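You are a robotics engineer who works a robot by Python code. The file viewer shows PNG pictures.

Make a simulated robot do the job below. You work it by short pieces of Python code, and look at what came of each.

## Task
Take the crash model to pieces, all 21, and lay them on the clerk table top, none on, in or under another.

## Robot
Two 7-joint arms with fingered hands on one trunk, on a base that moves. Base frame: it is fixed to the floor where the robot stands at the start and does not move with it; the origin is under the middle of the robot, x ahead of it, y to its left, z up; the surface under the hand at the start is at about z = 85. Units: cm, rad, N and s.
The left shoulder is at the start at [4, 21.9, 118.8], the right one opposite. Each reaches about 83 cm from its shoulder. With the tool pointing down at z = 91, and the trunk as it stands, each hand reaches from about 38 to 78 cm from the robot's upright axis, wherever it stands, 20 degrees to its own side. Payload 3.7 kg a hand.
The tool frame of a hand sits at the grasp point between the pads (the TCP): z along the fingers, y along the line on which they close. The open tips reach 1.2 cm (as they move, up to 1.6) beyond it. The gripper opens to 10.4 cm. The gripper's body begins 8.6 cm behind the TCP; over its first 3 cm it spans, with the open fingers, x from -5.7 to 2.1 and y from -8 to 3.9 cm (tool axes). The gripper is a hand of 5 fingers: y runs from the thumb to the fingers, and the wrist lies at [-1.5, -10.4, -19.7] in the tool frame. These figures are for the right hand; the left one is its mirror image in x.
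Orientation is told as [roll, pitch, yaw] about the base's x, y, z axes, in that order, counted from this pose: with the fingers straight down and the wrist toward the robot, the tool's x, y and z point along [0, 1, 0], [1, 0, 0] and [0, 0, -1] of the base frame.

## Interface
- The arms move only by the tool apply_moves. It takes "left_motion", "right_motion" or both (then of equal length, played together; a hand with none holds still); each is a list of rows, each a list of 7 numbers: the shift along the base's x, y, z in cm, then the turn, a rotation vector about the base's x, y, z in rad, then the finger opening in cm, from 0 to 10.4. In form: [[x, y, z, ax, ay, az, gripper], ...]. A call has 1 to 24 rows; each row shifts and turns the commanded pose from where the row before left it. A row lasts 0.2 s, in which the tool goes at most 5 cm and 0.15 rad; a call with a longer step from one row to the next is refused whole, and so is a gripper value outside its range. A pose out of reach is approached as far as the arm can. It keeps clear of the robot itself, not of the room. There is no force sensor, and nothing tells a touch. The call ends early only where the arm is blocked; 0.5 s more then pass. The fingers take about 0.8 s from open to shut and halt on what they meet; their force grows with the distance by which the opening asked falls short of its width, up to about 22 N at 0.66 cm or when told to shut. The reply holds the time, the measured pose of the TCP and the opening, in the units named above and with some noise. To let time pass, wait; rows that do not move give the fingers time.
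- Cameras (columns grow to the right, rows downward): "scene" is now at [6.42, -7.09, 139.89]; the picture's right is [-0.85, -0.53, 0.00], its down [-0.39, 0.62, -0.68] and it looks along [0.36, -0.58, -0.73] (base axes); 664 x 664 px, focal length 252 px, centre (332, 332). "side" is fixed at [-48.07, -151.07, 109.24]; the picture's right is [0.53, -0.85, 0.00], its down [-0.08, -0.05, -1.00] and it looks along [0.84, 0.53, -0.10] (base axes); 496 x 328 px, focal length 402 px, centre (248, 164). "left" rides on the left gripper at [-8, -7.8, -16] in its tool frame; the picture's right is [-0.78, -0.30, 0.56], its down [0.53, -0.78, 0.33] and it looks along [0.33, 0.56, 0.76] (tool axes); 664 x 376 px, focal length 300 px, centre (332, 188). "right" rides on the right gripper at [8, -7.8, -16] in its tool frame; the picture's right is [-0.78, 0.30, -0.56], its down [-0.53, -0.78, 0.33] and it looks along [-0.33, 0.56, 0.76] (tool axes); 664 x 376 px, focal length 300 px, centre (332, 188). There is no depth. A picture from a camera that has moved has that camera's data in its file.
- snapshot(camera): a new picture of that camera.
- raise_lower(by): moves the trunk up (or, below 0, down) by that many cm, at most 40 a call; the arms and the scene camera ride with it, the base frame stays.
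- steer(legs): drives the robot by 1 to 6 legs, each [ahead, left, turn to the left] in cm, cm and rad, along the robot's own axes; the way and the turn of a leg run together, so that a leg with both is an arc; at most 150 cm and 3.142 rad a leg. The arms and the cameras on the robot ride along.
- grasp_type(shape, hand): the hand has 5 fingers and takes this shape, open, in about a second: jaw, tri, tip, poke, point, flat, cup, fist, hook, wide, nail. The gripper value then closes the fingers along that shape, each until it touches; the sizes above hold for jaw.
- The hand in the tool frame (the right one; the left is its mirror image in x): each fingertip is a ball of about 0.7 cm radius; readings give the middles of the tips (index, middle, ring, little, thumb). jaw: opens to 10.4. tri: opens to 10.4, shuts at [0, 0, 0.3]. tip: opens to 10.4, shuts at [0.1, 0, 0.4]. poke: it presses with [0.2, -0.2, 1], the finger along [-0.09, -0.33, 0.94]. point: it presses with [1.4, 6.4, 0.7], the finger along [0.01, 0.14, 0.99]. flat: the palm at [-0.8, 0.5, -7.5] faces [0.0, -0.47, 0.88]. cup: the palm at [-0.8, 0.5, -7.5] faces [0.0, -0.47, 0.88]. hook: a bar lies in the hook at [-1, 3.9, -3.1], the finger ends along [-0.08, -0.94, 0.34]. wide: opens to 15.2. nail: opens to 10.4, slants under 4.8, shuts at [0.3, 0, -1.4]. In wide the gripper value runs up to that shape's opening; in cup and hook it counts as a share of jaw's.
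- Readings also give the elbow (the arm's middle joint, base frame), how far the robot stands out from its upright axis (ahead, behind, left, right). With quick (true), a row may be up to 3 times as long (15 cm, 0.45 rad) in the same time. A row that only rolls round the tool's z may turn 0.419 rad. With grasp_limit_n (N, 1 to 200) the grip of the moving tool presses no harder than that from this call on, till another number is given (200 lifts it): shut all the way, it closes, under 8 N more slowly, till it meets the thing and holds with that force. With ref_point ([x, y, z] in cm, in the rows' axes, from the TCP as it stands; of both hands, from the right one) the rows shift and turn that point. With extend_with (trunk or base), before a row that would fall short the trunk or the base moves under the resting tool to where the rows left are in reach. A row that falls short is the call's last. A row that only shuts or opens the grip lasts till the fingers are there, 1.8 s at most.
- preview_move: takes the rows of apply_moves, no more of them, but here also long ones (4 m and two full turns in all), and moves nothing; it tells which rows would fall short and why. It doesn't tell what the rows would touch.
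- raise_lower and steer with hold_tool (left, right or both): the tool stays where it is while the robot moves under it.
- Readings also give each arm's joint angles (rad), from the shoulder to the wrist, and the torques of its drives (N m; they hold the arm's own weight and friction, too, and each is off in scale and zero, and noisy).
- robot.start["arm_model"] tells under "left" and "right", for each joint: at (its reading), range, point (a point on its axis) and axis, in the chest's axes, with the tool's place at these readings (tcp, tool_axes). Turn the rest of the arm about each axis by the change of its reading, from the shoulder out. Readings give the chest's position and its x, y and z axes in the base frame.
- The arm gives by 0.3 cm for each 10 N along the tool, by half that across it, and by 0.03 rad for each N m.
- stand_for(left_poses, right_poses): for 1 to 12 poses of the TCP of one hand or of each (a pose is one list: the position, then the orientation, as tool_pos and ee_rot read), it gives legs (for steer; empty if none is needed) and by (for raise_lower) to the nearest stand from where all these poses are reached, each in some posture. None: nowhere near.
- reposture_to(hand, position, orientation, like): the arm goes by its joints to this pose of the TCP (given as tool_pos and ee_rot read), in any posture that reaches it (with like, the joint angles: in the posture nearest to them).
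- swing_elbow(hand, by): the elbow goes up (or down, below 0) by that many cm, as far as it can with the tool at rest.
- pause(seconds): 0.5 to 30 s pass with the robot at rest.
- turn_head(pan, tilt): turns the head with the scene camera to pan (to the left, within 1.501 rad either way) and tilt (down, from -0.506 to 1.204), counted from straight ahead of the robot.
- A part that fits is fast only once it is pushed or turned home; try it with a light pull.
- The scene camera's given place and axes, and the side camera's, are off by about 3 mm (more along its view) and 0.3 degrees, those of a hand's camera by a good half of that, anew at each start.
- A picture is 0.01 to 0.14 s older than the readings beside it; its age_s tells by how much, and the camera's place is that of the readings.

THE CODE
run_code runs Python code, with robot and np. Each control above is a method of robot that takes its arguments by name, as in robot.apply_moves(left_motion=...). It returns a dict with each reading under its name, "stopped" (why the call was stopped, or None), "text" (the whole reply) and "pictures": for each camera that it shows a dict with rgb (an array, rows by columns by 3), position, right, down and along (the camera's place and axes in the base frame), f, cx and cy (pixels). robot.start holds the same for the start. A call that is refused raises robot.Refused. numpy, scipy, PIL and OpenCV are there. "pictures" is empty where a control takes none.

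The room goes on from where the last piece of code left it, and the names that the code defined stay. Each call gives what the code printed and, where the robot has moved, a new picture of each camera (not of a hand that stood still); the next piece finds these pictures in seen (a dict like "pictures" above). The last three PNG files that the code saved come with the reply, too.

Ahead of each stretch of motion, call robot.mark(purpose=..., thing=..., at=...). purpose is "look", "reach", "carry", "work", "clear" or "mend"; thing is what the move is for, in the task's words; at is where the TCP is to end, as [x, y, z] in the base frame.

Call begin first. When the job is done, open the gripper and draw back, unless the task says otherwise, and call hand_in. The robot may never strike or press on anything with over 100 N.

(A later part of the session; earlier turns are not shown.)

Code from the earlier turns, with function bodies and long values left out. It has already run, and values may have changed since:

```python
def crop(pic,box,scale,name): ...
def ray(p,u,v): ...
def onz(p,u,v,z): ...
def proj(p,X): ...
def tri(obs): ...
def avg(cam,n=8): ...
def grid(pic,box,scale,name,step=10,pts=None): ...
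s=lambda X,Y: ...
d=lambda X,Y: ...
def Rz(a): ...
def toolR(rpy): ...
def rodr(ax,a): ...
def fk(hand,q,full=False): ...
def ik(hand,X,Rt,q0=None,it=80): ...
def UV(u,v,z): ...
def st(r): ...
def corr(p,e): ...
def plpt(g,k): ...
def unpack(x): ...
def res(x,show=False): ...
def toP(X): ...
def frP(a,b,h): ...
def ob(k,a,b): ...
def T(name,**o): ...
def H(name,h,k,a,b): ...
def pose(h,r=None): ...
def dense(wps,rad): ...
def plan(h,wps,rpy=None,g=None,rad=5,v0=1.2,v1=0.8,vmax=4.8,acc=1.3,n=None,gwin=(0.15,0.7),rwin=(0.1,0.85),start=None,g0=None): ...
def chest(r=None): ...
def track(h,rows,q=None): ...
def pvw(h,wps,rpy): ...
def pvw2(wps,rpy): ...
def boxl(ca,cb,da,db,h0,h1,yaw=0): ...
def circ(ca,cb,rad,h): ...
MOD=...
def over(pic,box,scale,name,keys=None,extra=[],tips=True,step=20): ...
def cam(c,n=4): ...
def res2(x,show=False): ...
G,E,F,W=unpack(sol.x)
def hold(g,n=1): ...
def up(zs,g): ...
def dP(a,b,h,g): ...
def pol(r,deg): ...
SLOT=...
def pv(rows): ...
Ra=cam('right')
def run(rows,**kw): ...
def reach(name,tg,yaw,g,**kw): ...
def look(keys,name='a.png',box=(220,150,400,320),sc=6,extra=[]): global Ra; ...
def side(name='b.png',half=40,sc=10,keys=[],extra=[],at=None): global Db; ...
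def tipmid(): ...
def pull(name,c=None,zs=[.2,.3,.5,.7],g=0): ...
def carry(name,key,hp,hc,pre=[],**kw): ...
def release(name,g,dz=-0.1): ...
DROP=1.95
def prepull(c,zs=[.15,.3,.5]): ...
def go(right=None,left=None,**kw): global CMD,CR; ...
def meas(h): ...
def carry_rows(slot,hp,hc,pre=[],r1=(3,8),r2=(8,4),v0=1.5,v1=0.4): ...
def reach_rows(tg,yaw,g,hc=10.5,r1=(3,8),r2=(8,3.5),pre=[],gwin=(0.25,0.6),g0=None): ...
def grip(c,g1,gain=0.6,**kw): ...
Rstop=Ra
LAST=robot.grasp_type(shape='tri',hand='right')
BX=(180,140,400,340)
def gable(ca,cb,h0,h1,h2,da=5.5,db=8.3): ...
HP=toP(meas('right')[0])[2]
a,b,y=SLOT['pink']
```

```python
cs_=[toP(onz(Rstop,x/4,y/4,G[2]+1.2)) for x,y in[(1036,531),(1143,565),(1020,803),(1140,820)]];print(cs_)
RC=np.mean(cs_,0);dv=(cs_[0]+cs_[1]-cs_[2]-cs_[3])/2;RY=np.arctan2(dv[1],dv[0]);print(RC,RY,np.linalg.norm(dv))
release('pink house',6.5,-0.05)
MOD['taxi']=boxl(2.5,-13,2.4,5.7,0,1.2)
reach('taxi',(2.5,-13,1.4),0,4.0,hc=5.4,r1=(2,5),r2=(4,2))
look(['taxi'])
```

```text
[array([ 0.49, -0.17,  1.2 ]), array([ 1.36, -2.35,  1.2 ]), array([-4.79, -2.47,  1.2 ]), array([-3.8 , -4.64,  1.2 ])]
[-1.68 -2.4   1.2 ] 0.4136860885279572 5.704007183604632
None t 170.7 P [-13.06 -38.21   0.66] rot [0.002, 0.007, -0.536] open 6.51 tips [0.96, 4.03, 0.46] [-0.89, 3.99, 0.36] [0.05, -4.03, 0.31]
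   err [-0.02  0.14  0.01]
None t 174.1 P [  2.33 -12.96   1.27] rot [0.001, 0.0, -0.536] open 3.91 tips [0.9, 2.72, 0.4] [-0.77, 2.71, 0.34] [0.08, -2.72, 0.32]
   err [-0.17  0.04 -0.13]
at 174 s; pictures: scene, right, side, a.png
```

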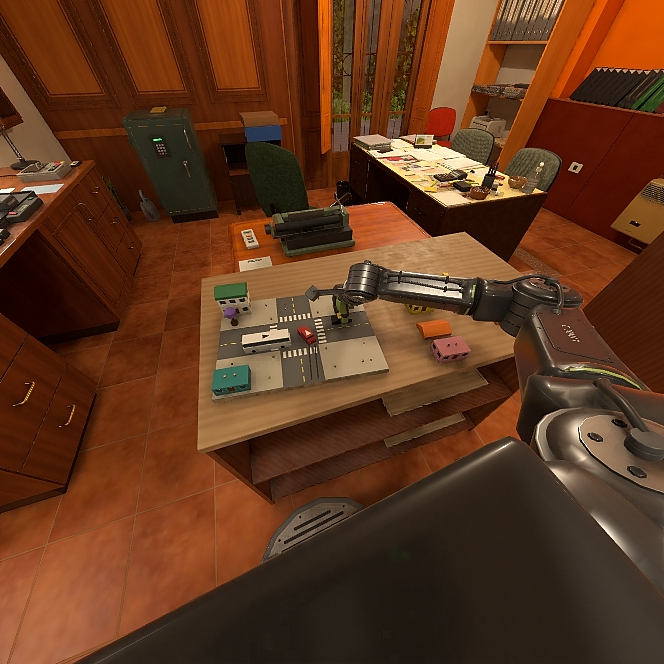

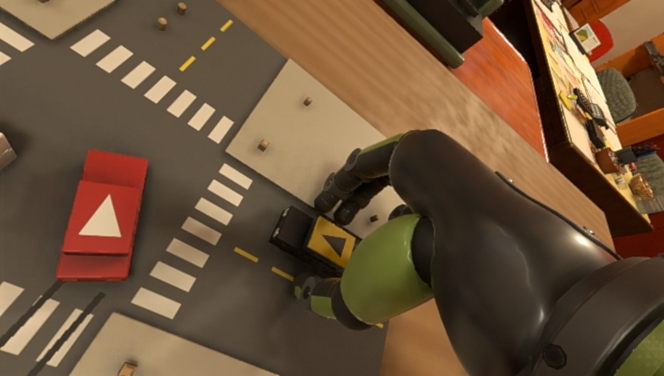

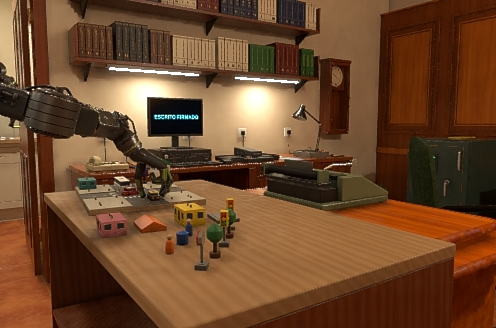

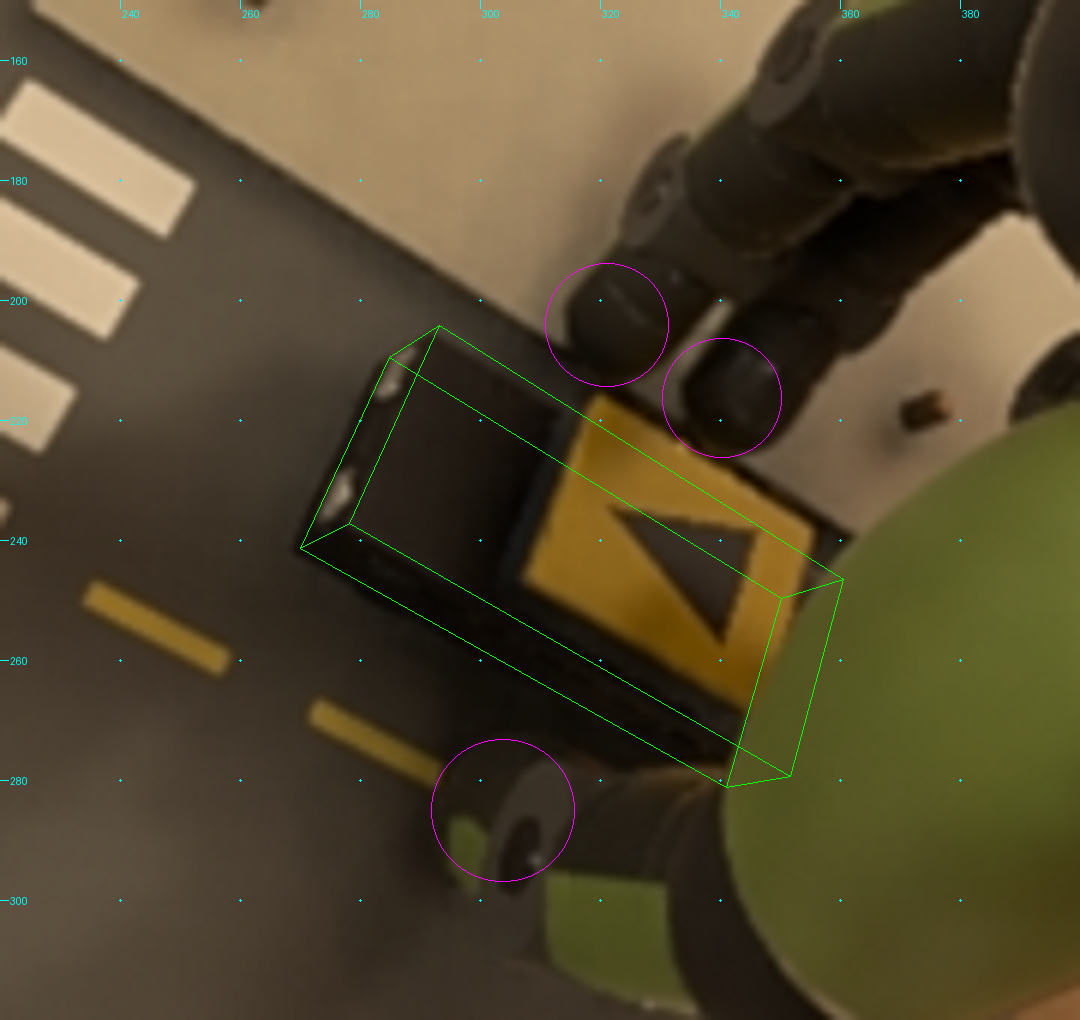

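```python
Rtaxi=Ra
grip((2.45,-13,0.93),3.5,grasp_limit_n=16)
HP=toP(meas('right')[0])[2]
assert 1.5<LAST['right_opening']<2.7
SLOT['taxi']=(-10.9,-64.3,-0.6)
carry('taxi','taxi',HP-DROP+0.05,5.8,pre=up([.15,.3,.5],0),v0=0.7,r1=(2.5,6),r2=(4,3))
a,b,y=SLOT['taxi']
look([],extra=boxl(a,b,2.4,5.7,-DROP,-DROP,y));side(half=36,sc=12,extra=boxl(a,b,2.4,5.7,-DROP,-DROP,y))
over(Rtaxi,(30,130,180,300),6,'c.png',[],extra=boxl(RC[0],RC[1],5.7,2.4,0,1.2,RY),tips=False)
```

```text
corr [ 0.12 -0.11  0.01] [ 0.04 -0.09 -0.06]
None t 175.8 P [  2.4  -12.92   1.41] rot [0.001, 0.002, -0.536] open 2.03 tips [0.81, 1.68, 0.36] [-0.94, 1.85, 0.32] [0.01, -1.56, 0.32]
   err [-0.05  0.07  0.05]
mid [  2.5  -12.95   1.08]
None t 180.1 P [-10.93 -64.52  -0.14] rot [-0.002, -0.005, -1.134] open 2.03 tips [0.81, 1.68, 0.36] [-0.94, 1.85, 0.32] [-0.03, -1.53, 0.28]
   err [-0.03 -0.22  0.35]
at 180 s; pictures: scene, right, side, a.png, b.png, c.png
```

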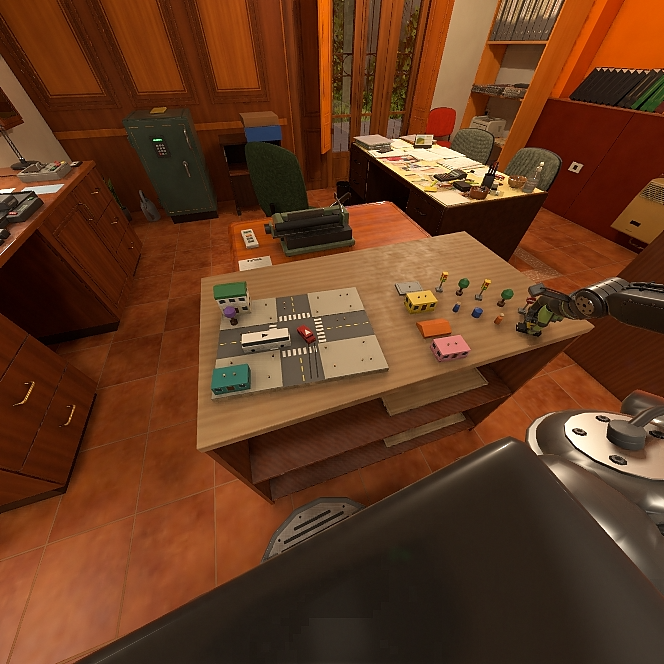

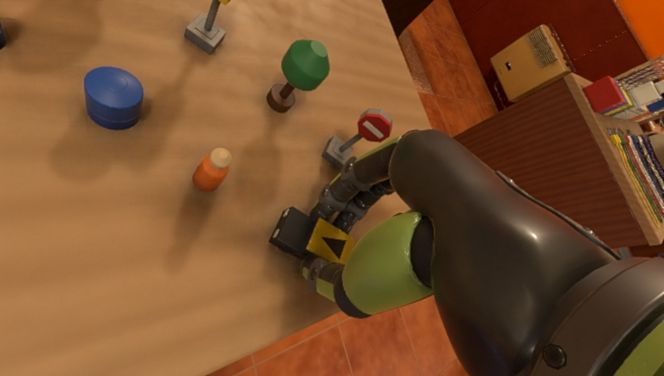

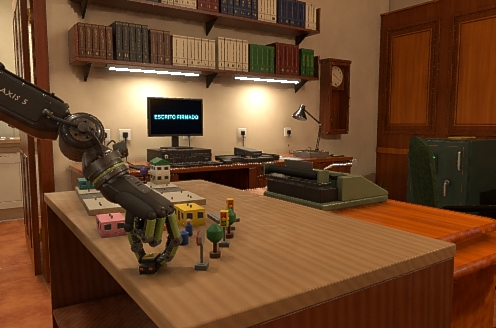

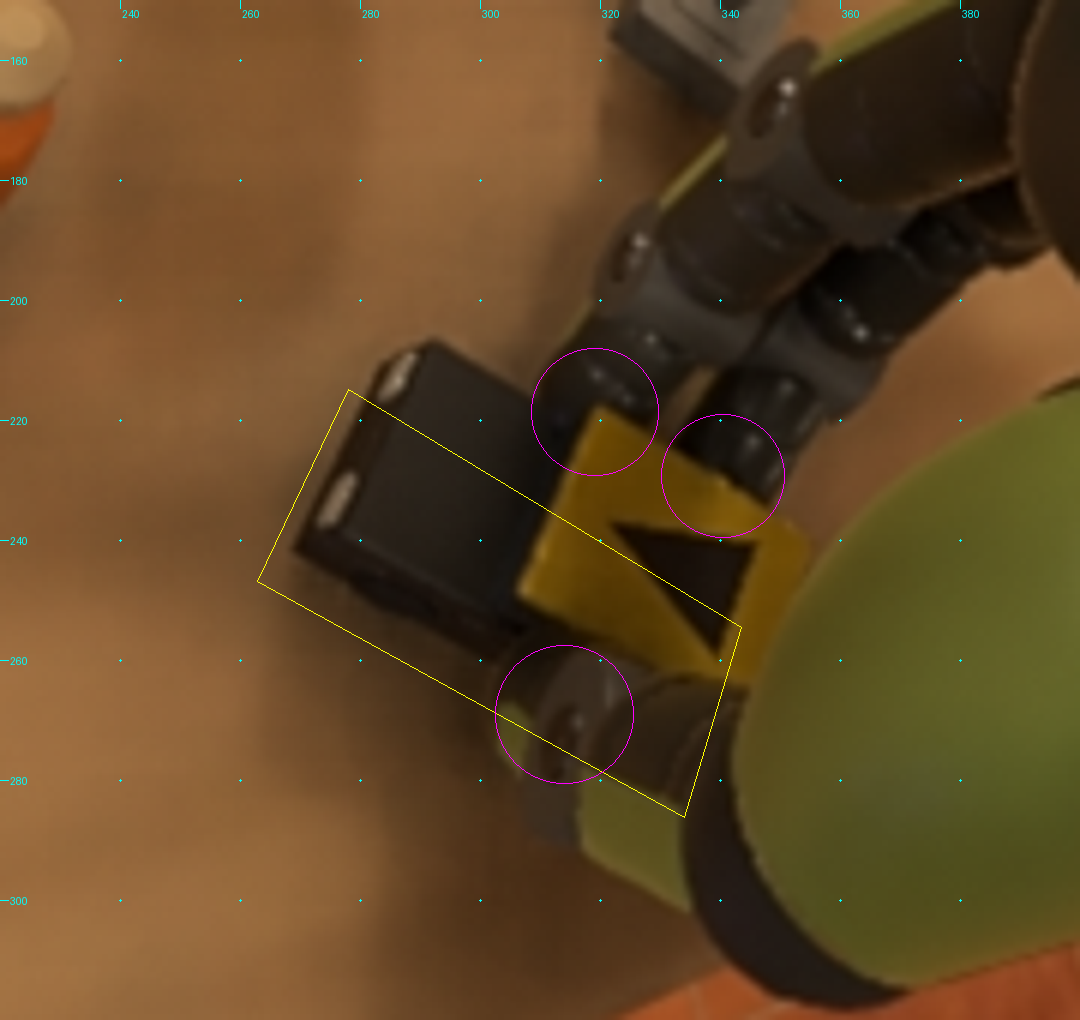

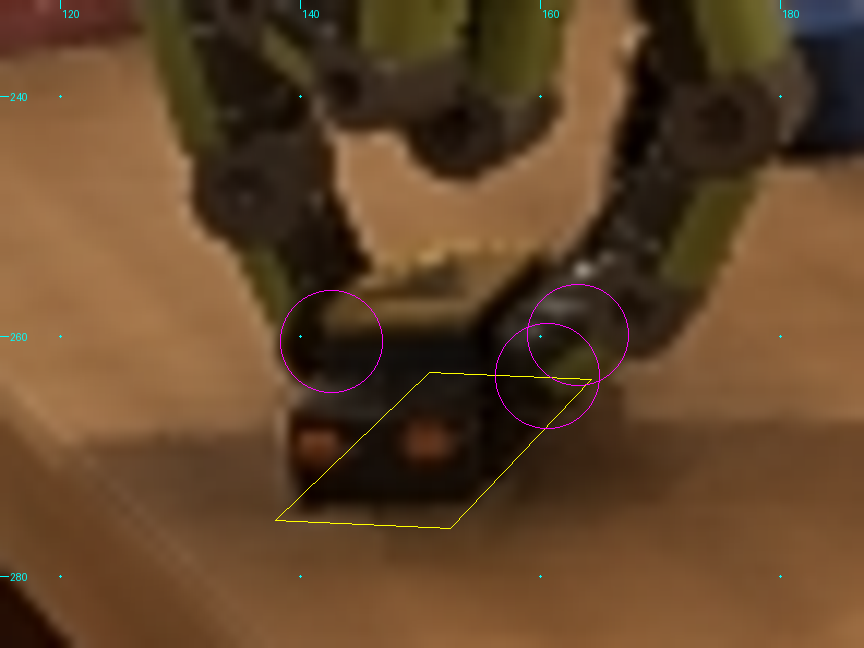

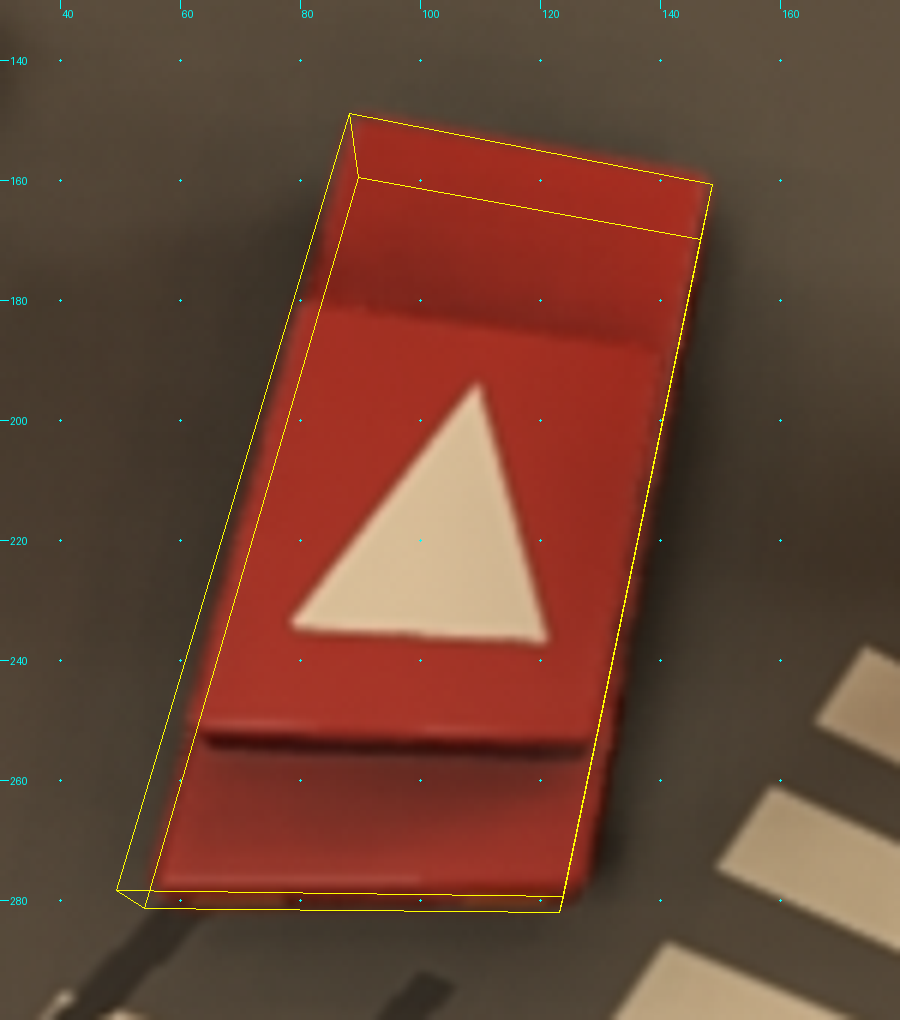

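```python
RC=np.array([-1.65,-2.48]);RY=0.44
release('taxi',3.8,-0.1)
MOD['bus']=boxl(-2.53,7.95,3,11.7,0,3.5)
reach('bus',(-2.53,7.95,3.0),0,4.8,hc=6.6,r1=(2,5),r2=(4,1.5))
look(['bus'],box=(160,120,400,340),sc=4.5)
```

```text
None t 182.2 P [-10.91 -64.44  -0.59] rot [-0.003, -0.003, -1.134] open 3.95 tips [0.84, 2.65, 0.44] [-0.89, 2.72, 0.33] [-0.01, -2.68, 0.28]
   err [-0.01 -0.08 -0.11]
None t 187.3 P [-2.45  8.07  2.84] rot [0.0, -0.005, -0.535] open 4.79 tips [0.88, 3.14, 0.44] [-0.93, 3.07, 0.22] [0.01, -3.17, 0.3]
   err [ 0.08  0.12 -0.16]
at 187 s; pictures: scene, right, side, a.png
```

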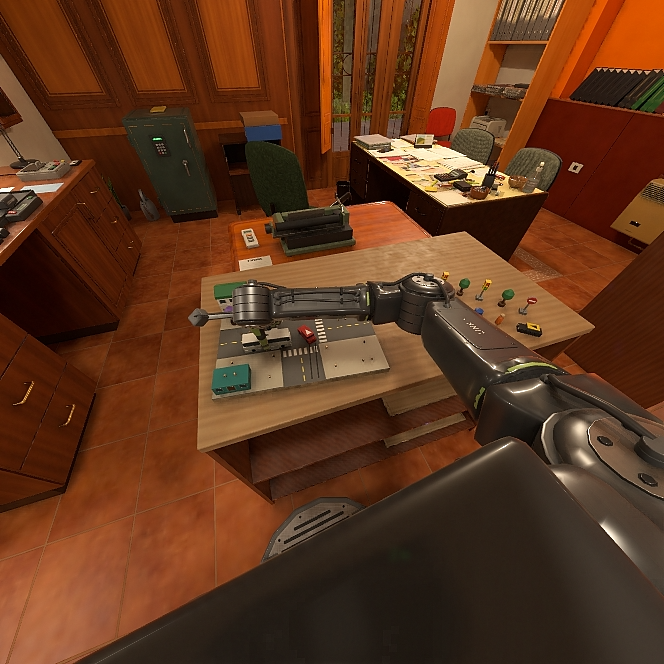

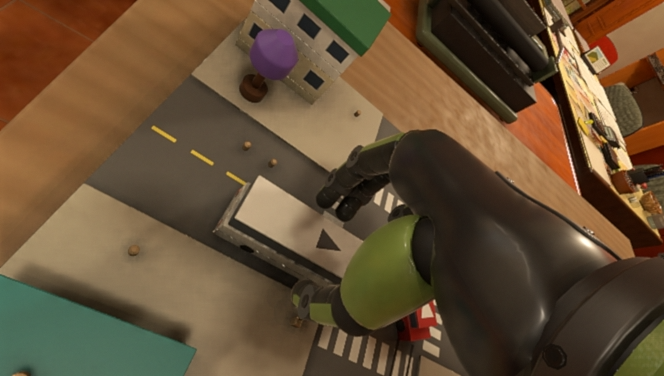

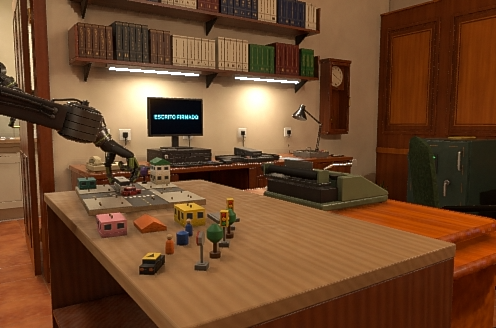

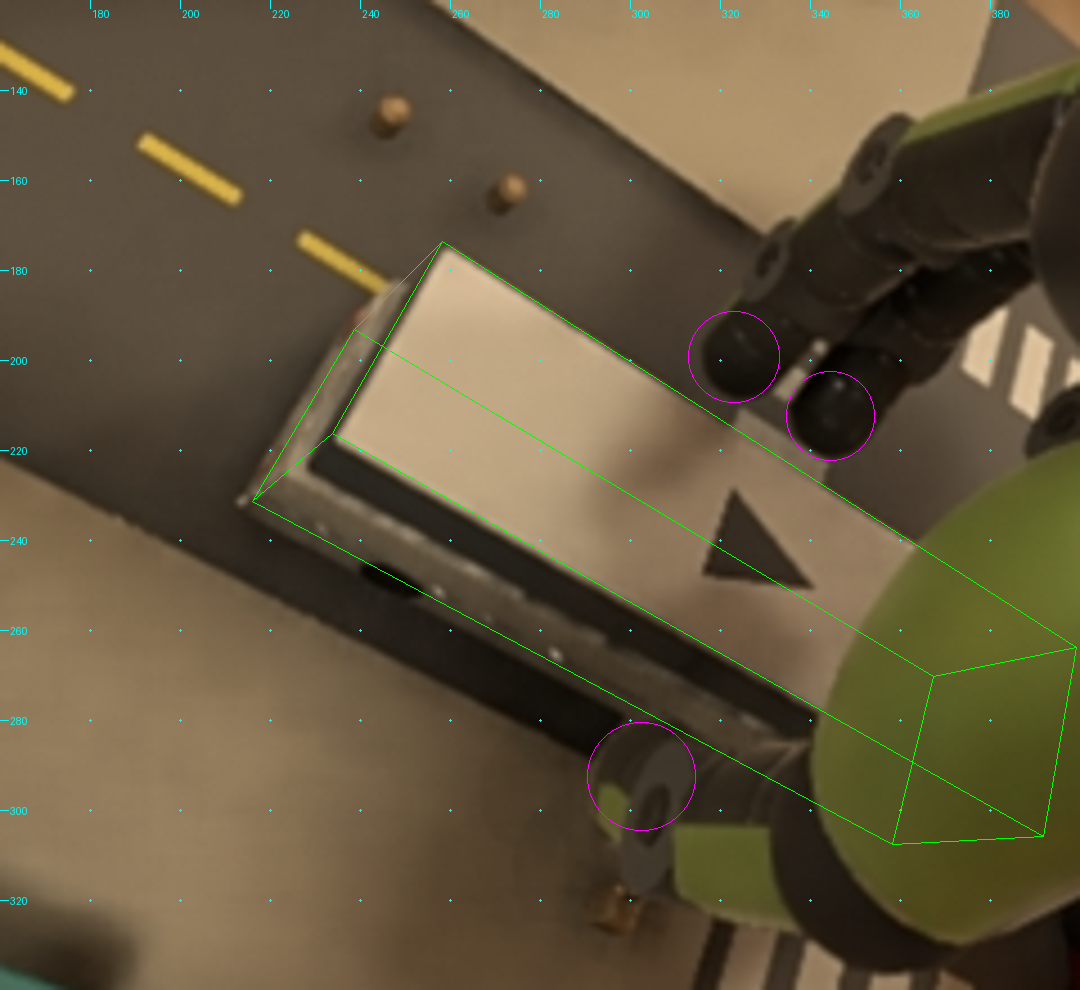

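```python
Rbus=Ra
grip((-2.55,8.0,2.55),4.2,grasp_limit_n=18)
HP=toP(meas('right')[0])[2]
assert 2.2<LAST['right_opening']<3.4
go(pull('bus',None,[.2,.4,.8,1.3]))
look(['bus'],box=(160,120,400,340),sc=4.5);side()
MOD['whiteL']=boxl(12.6,16.2,5,7.8,0,3.5);MOD['whiteU']=boxl(12.6,16.2,5,7.8,3.5,7.0);MOD['groof']=gable(12.6,16.2,7.0,7.9,9.4);MOD['treeP']=circ(7,17,1.5,4.5)+circ(7,17,1,0)
Rw=Ra;over(Rw,(210,0,410,130),6,'c.png',['whiteL','whiteU','groof','treeP'],tips=False)
```

```text
corr [-0.07 -0.06  0.03] [-0.03 -0.   -0.05]
None t 189.2 P [-2.43  8.1   2.84] rot [0.0, -0.005, -0.535] open 2.35 tips [0.79, 1.8, 0.39] [-0.96, 1.84, 0.36] [-0.11, -2.07, 0.35]
   err [ 0.07  0.11 -0.11]
mid [-2.56  8.    2.48]
None t 190.5 P [-2.24  8.06  5.63] rot [0.0, -0.005, -0.535] open 2.3 tips [0.79, 1.8, 0.39] [-0.96, 1.84, 0.36] [-0.11, -2.07, 0.35]
   err [0.25 0.04 0.01]
at 191 s; pictures: scene, right, side, a.png, b.png, c.png
```

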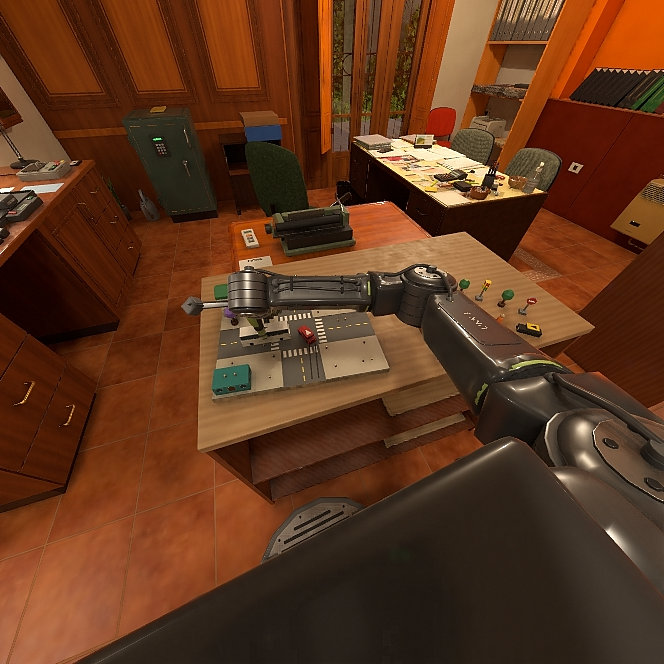

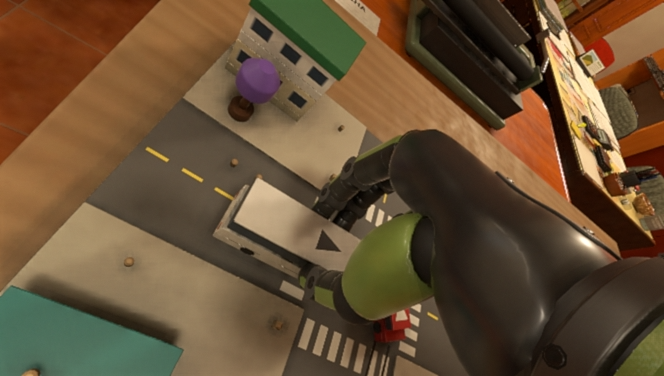

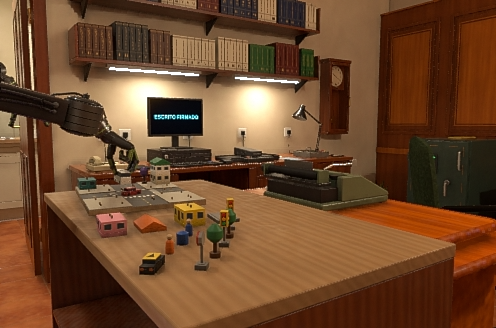

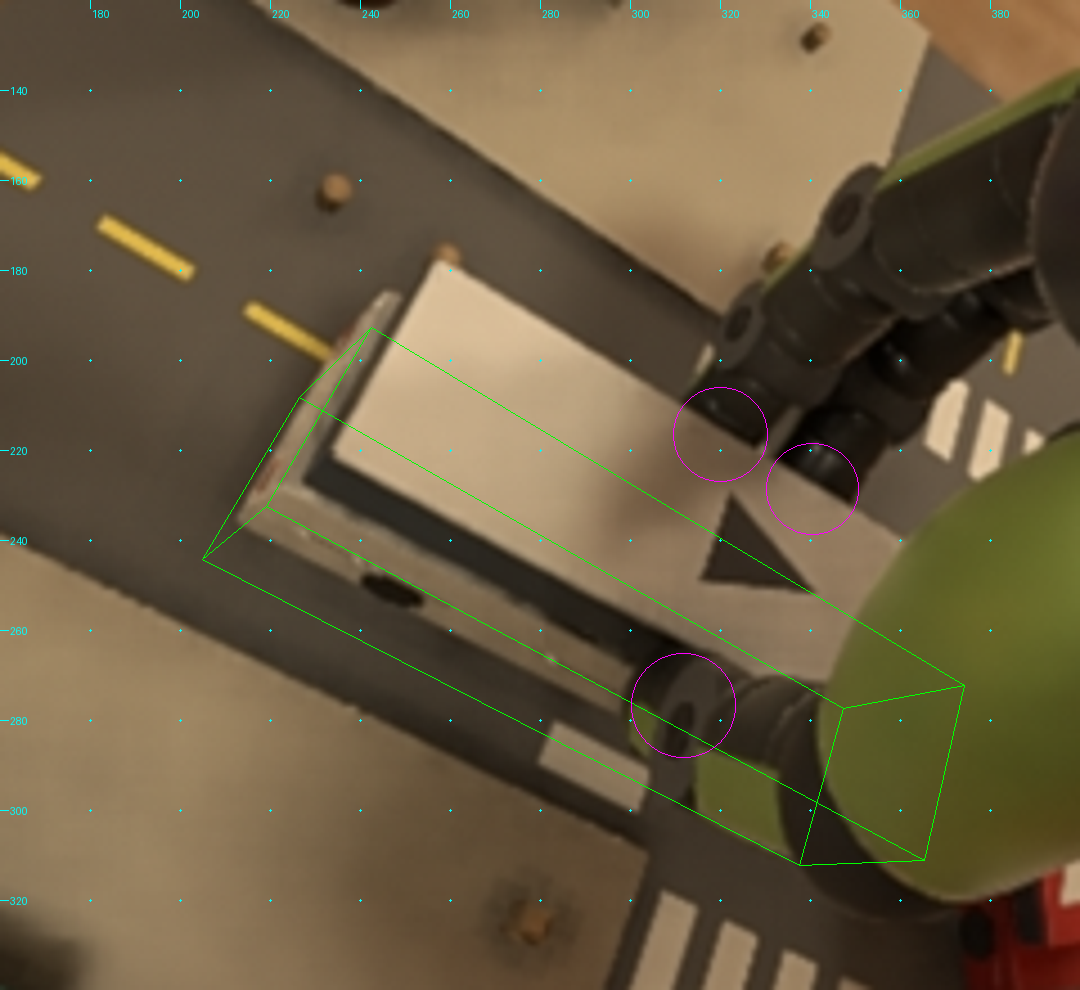

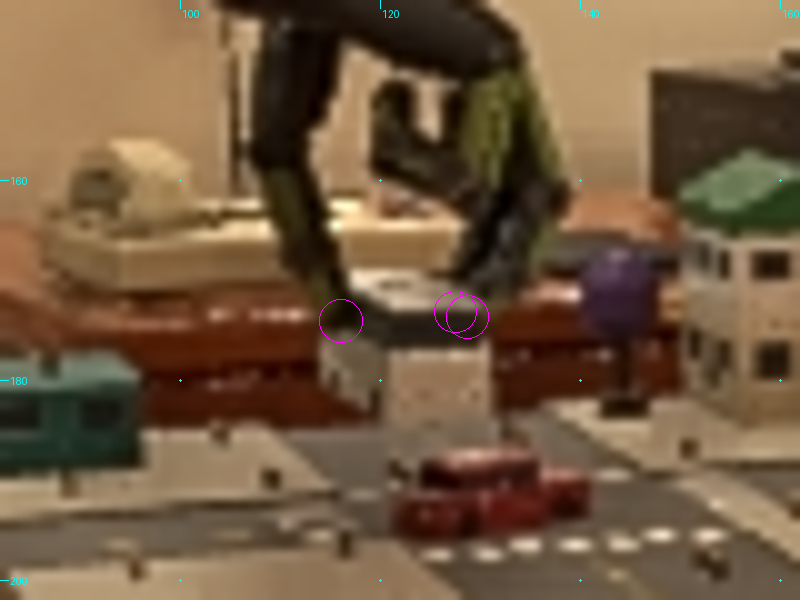

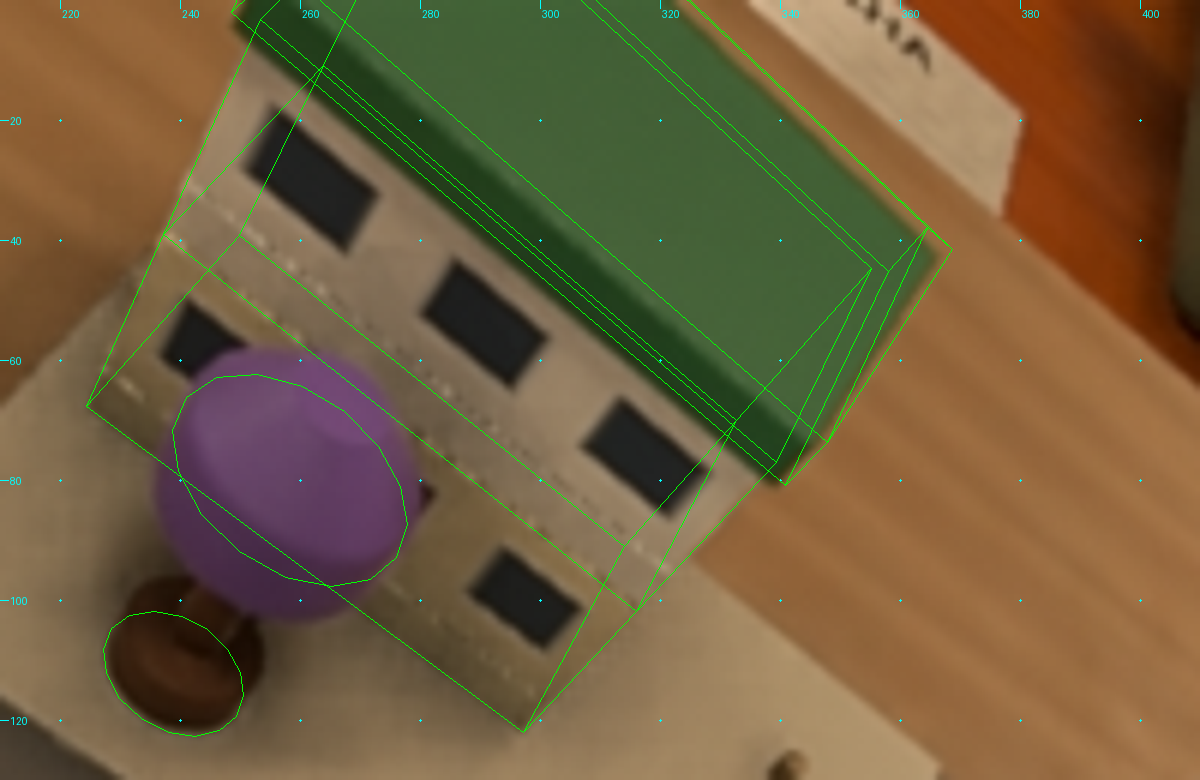

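```python
SLOT['bus']=(-12.5,-51.2,0)
carry('bus','bus',HP-DROP+0.05,7.2,r1=(1.5,4),r2=(4,3),v0=1)
a,b,y=SLOT['bus']
side('c.png',half=40,sc=11,extra=boxl(a,b,3.1,12.3,-DROP,-DROP,y))
assert LAST['right_opening']>2
e=toP(meas('right')[0])[2]-(HP-DROP);print('above',e)
release('bus',4.6,-0.05)
MOD['red']=boxl(RC[0],RC[1],5.7,2.4,0,1.2,RY)
reach('red car',(RC[0],RC[1],1.4),RY-np.pi/2,4.0,hc=5.4,r1=(2,5),r2=(4,2))
look(['red']);print(LAST['right_joint angles'])
```

```text
None t 194.3 P [-12.36 -51.31   1.31] rot [-0.002, 0.001, -0.539] open 2.32 tips [0.79, 1.8, 0.39] [-0.85, 1.9, 0.31] [-0.16, -2.11, 0.33]
   err [ 0.14 -0.11  0.37]
above 0.4199999999999988
None t 196.5 P [-12.49 -51.19   0.94] rot [0.0, 0.005, -0.537] open 4.61 tips [0.81, 2.95, 0.41] [-0.91, 2.96, 0.46] [0.02, -3.07, 0.24]
   err [-0.03  0.04 -0.06]
None t 200.6 P [-1.79 -2.22  1.43] rot [-0.006, 0.001, -1.658] open 4.12 tips [0.94, 2.71, 0.33] [-0.93, 2.75, 0.45] [-0.02, -2.84, 0.27]
   err [-0.14  0.26  0.03]
[1.503, 0.284, -1.819, 1.412, 1.15, -1.806, 2.47]
at 201 s; pictures: scene, right, side, c.png, a.png
```

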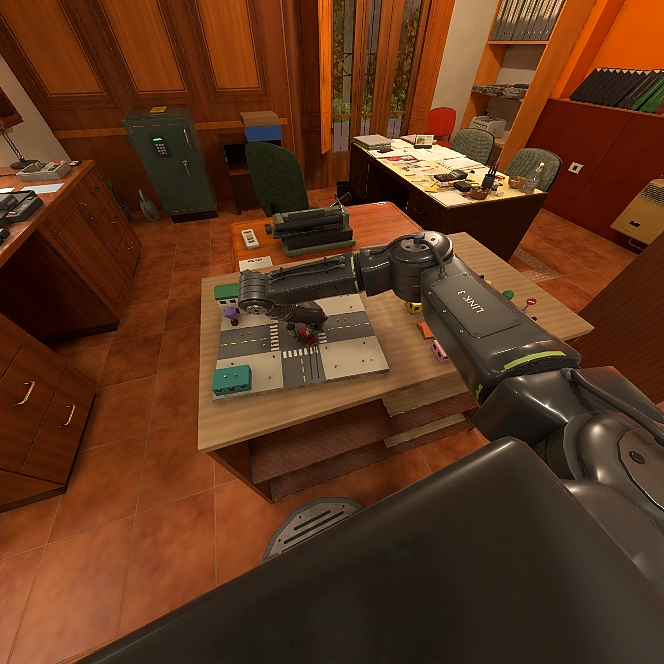

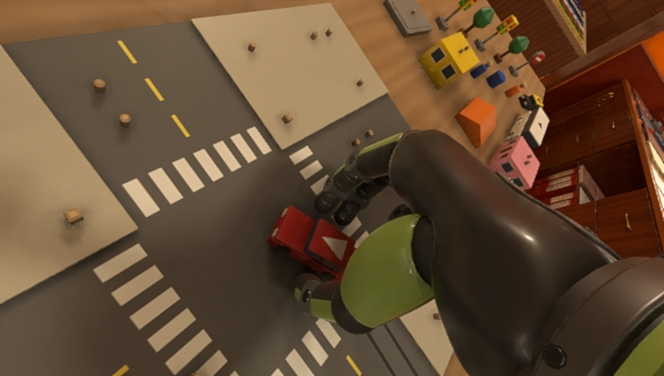

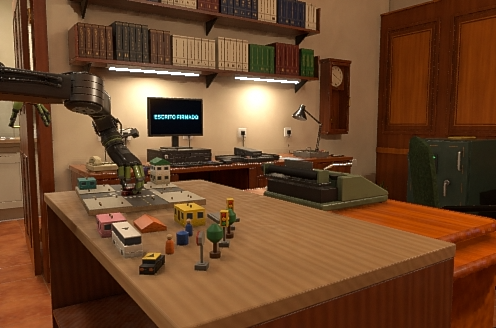

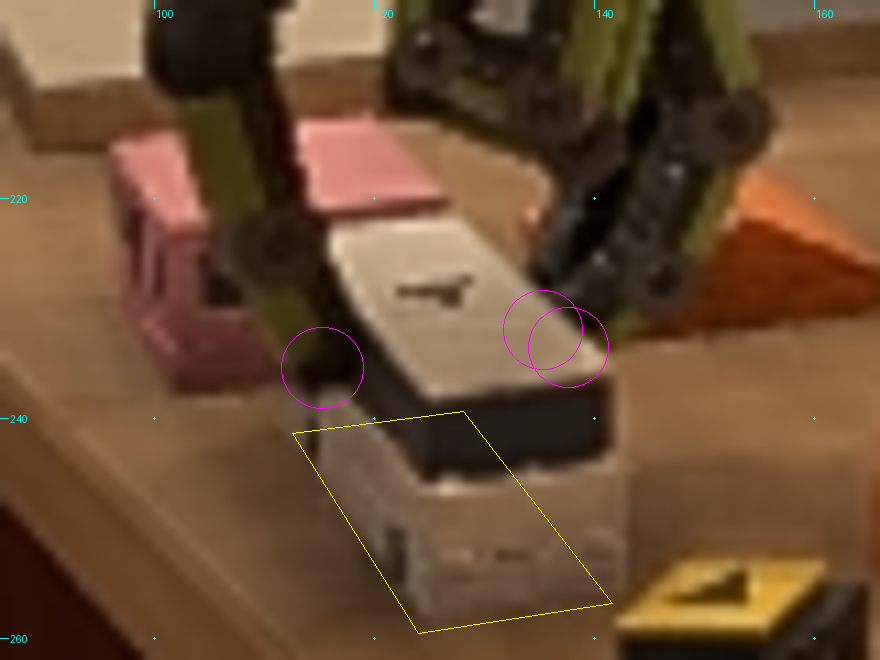

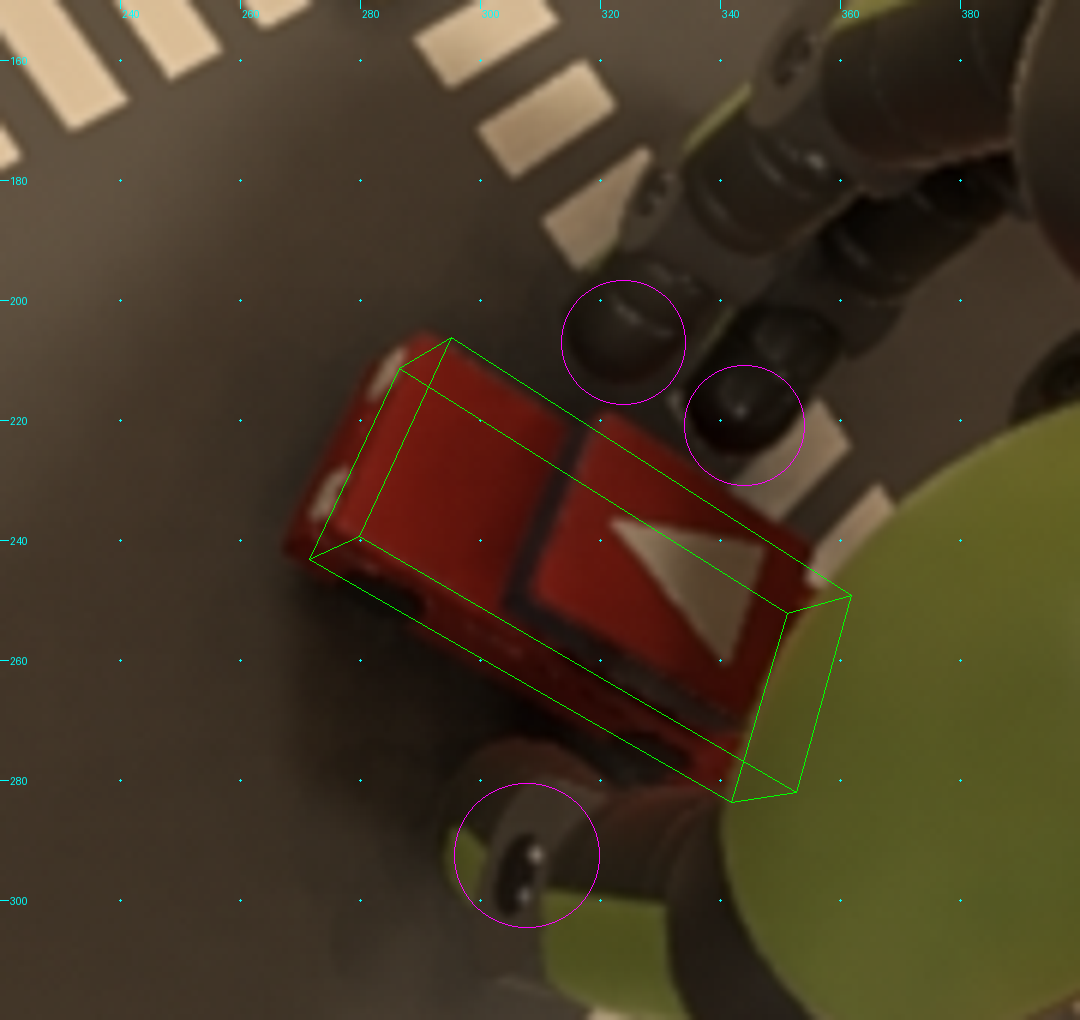

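```python
grip((RC[0]+0.15,RC[1]+0.08,0.98),3.5,grasp_limit_n=16)
HP=toP(meas('right')[0])[2]
assert 1.5<LAST['right_opening']<2.7
SLOT['red']=(-5.6,-47.4,0)
carry('red car','red',HP-DROP+0.05,5.6,pre=up([.15,.3,.5],0),v0=0.7,r1=(2.5,6),r2=(3,2.5))
a,b,y=SLOT['red']
look([],extra=boxl(a,b,2.4,5.7,-DROP,-DROP,y));side(half=36,sc=12,extra=boxl(a,b,2.4,5.7,-DROP,-DROP,y))
```

```text
corr [ 0.32 -0.22 -0.12] [ 0.25 -0.1  -0.1 ]
None t 202.2 P [-1.45 -2.43  1.24] rot [-0.006, 0.001, -1.658] open 2.0 tips [0.84, 1.5, 0.4] [-0.88, 1.59, 0.28] [0.03, -1.85, 0.21]
   err [-0.01  0.07 -0.07]
mid [-1.51 -2.29  0.96]
None t 206.3 P [ -5.63 -47.32  -0.42] rot [0.006, -0.003, -0.54] open 1.89 tips [1.01, 1.44, 0.43] [-0.88, 1.59, 0.28] [0.11, -1.82, 0.2]
   err [-0.03  0.08  0.24]
at 206 s; pictures: scene, right, side, a.png, b.png
```

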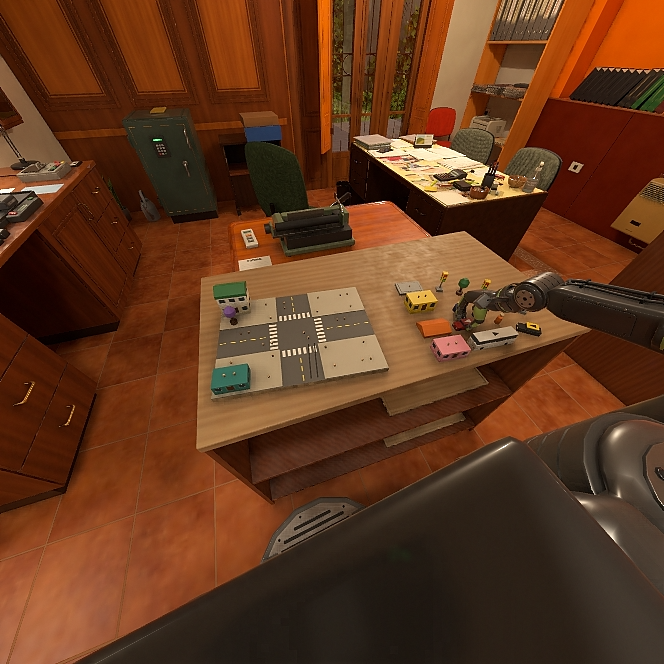

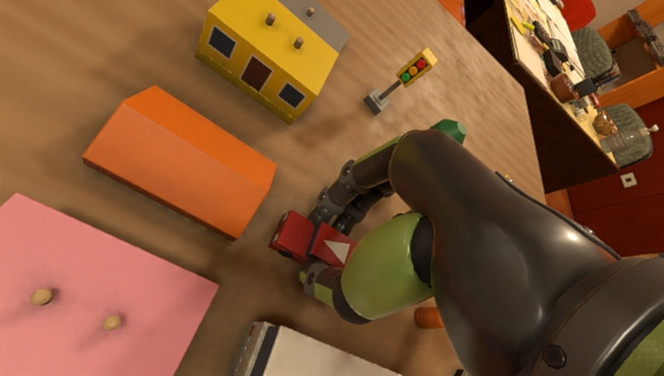

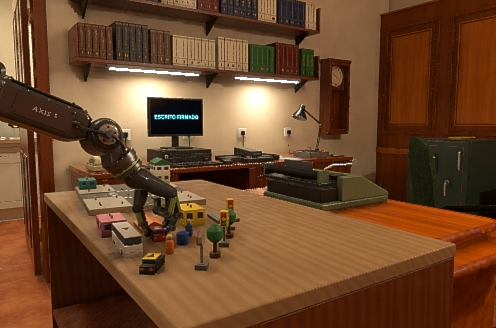

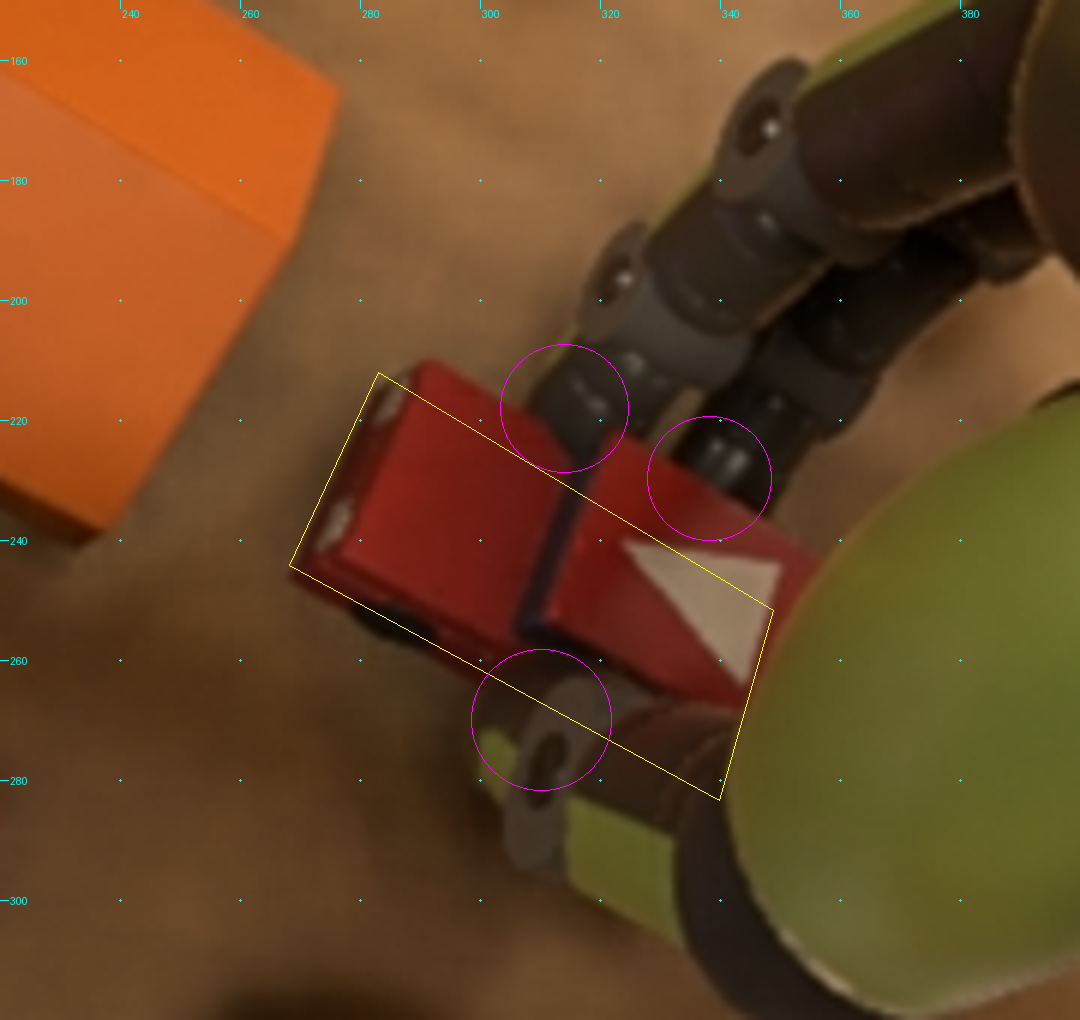

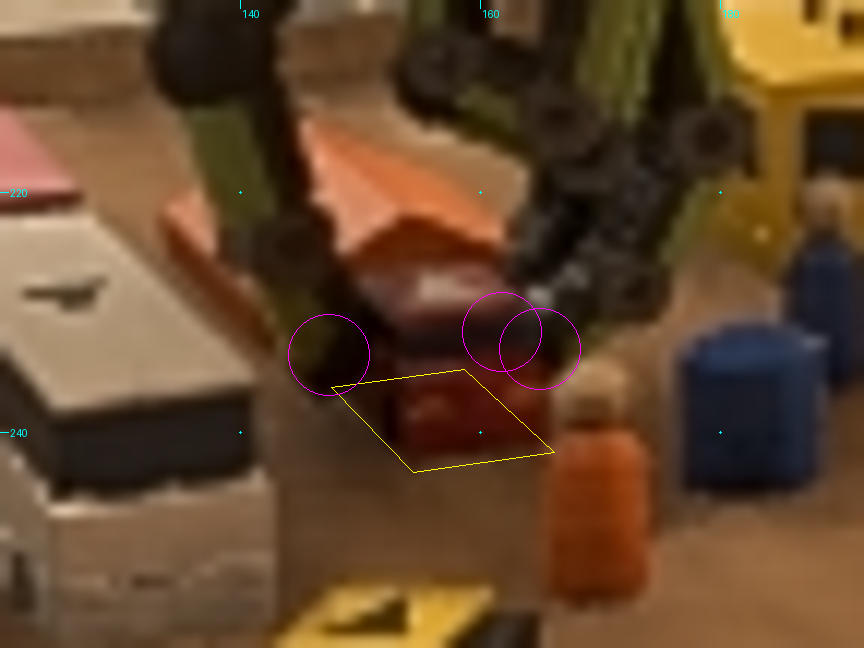

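```python
print(LAST['right_joint angles'])
release('red car',3.6,-0.05)
MOD['teal']=boxl(-12.6,16.2,5,7.8,0,2.9)
reach('teal house',(-12.6,16.2,2.25),0,6.8,hc=6.2,r1=(2.5,5),r2=(3.5,1.5))
look(['teal'],box=BX,sc=5);print(LAST['right_joint angles'])
```

```text
[1.695, 1.686, -2.079, 1.635, 1.346, -0.552, 0.293]
None t 208.4 P [ -5.67 -47.28  -0.72] rot [0.006, -0.003, -0.534] open 3.46 tips [0.86, 2.6, 0.4] [-0.9, 2.45, 0.35] [0.03, -2.58, 0.36]
   err [-0.06  0.09 -0.08]
None t 212.8 P [-12.6   16.32   2.  ] rot [0.001, 0.002, -0.534] open 7.02 tips [0.84, 4.1, 0.49] [-0.83, 3.98, 0.42] [0.04, -4.2, 0.27]
   err [-0.    0.12 -0.25]
[1.545, 0.035, -1.869, 1.693, 0.894, -1.506, 1.984]
at 213 s; pictures: scene, right, side, a.png
```

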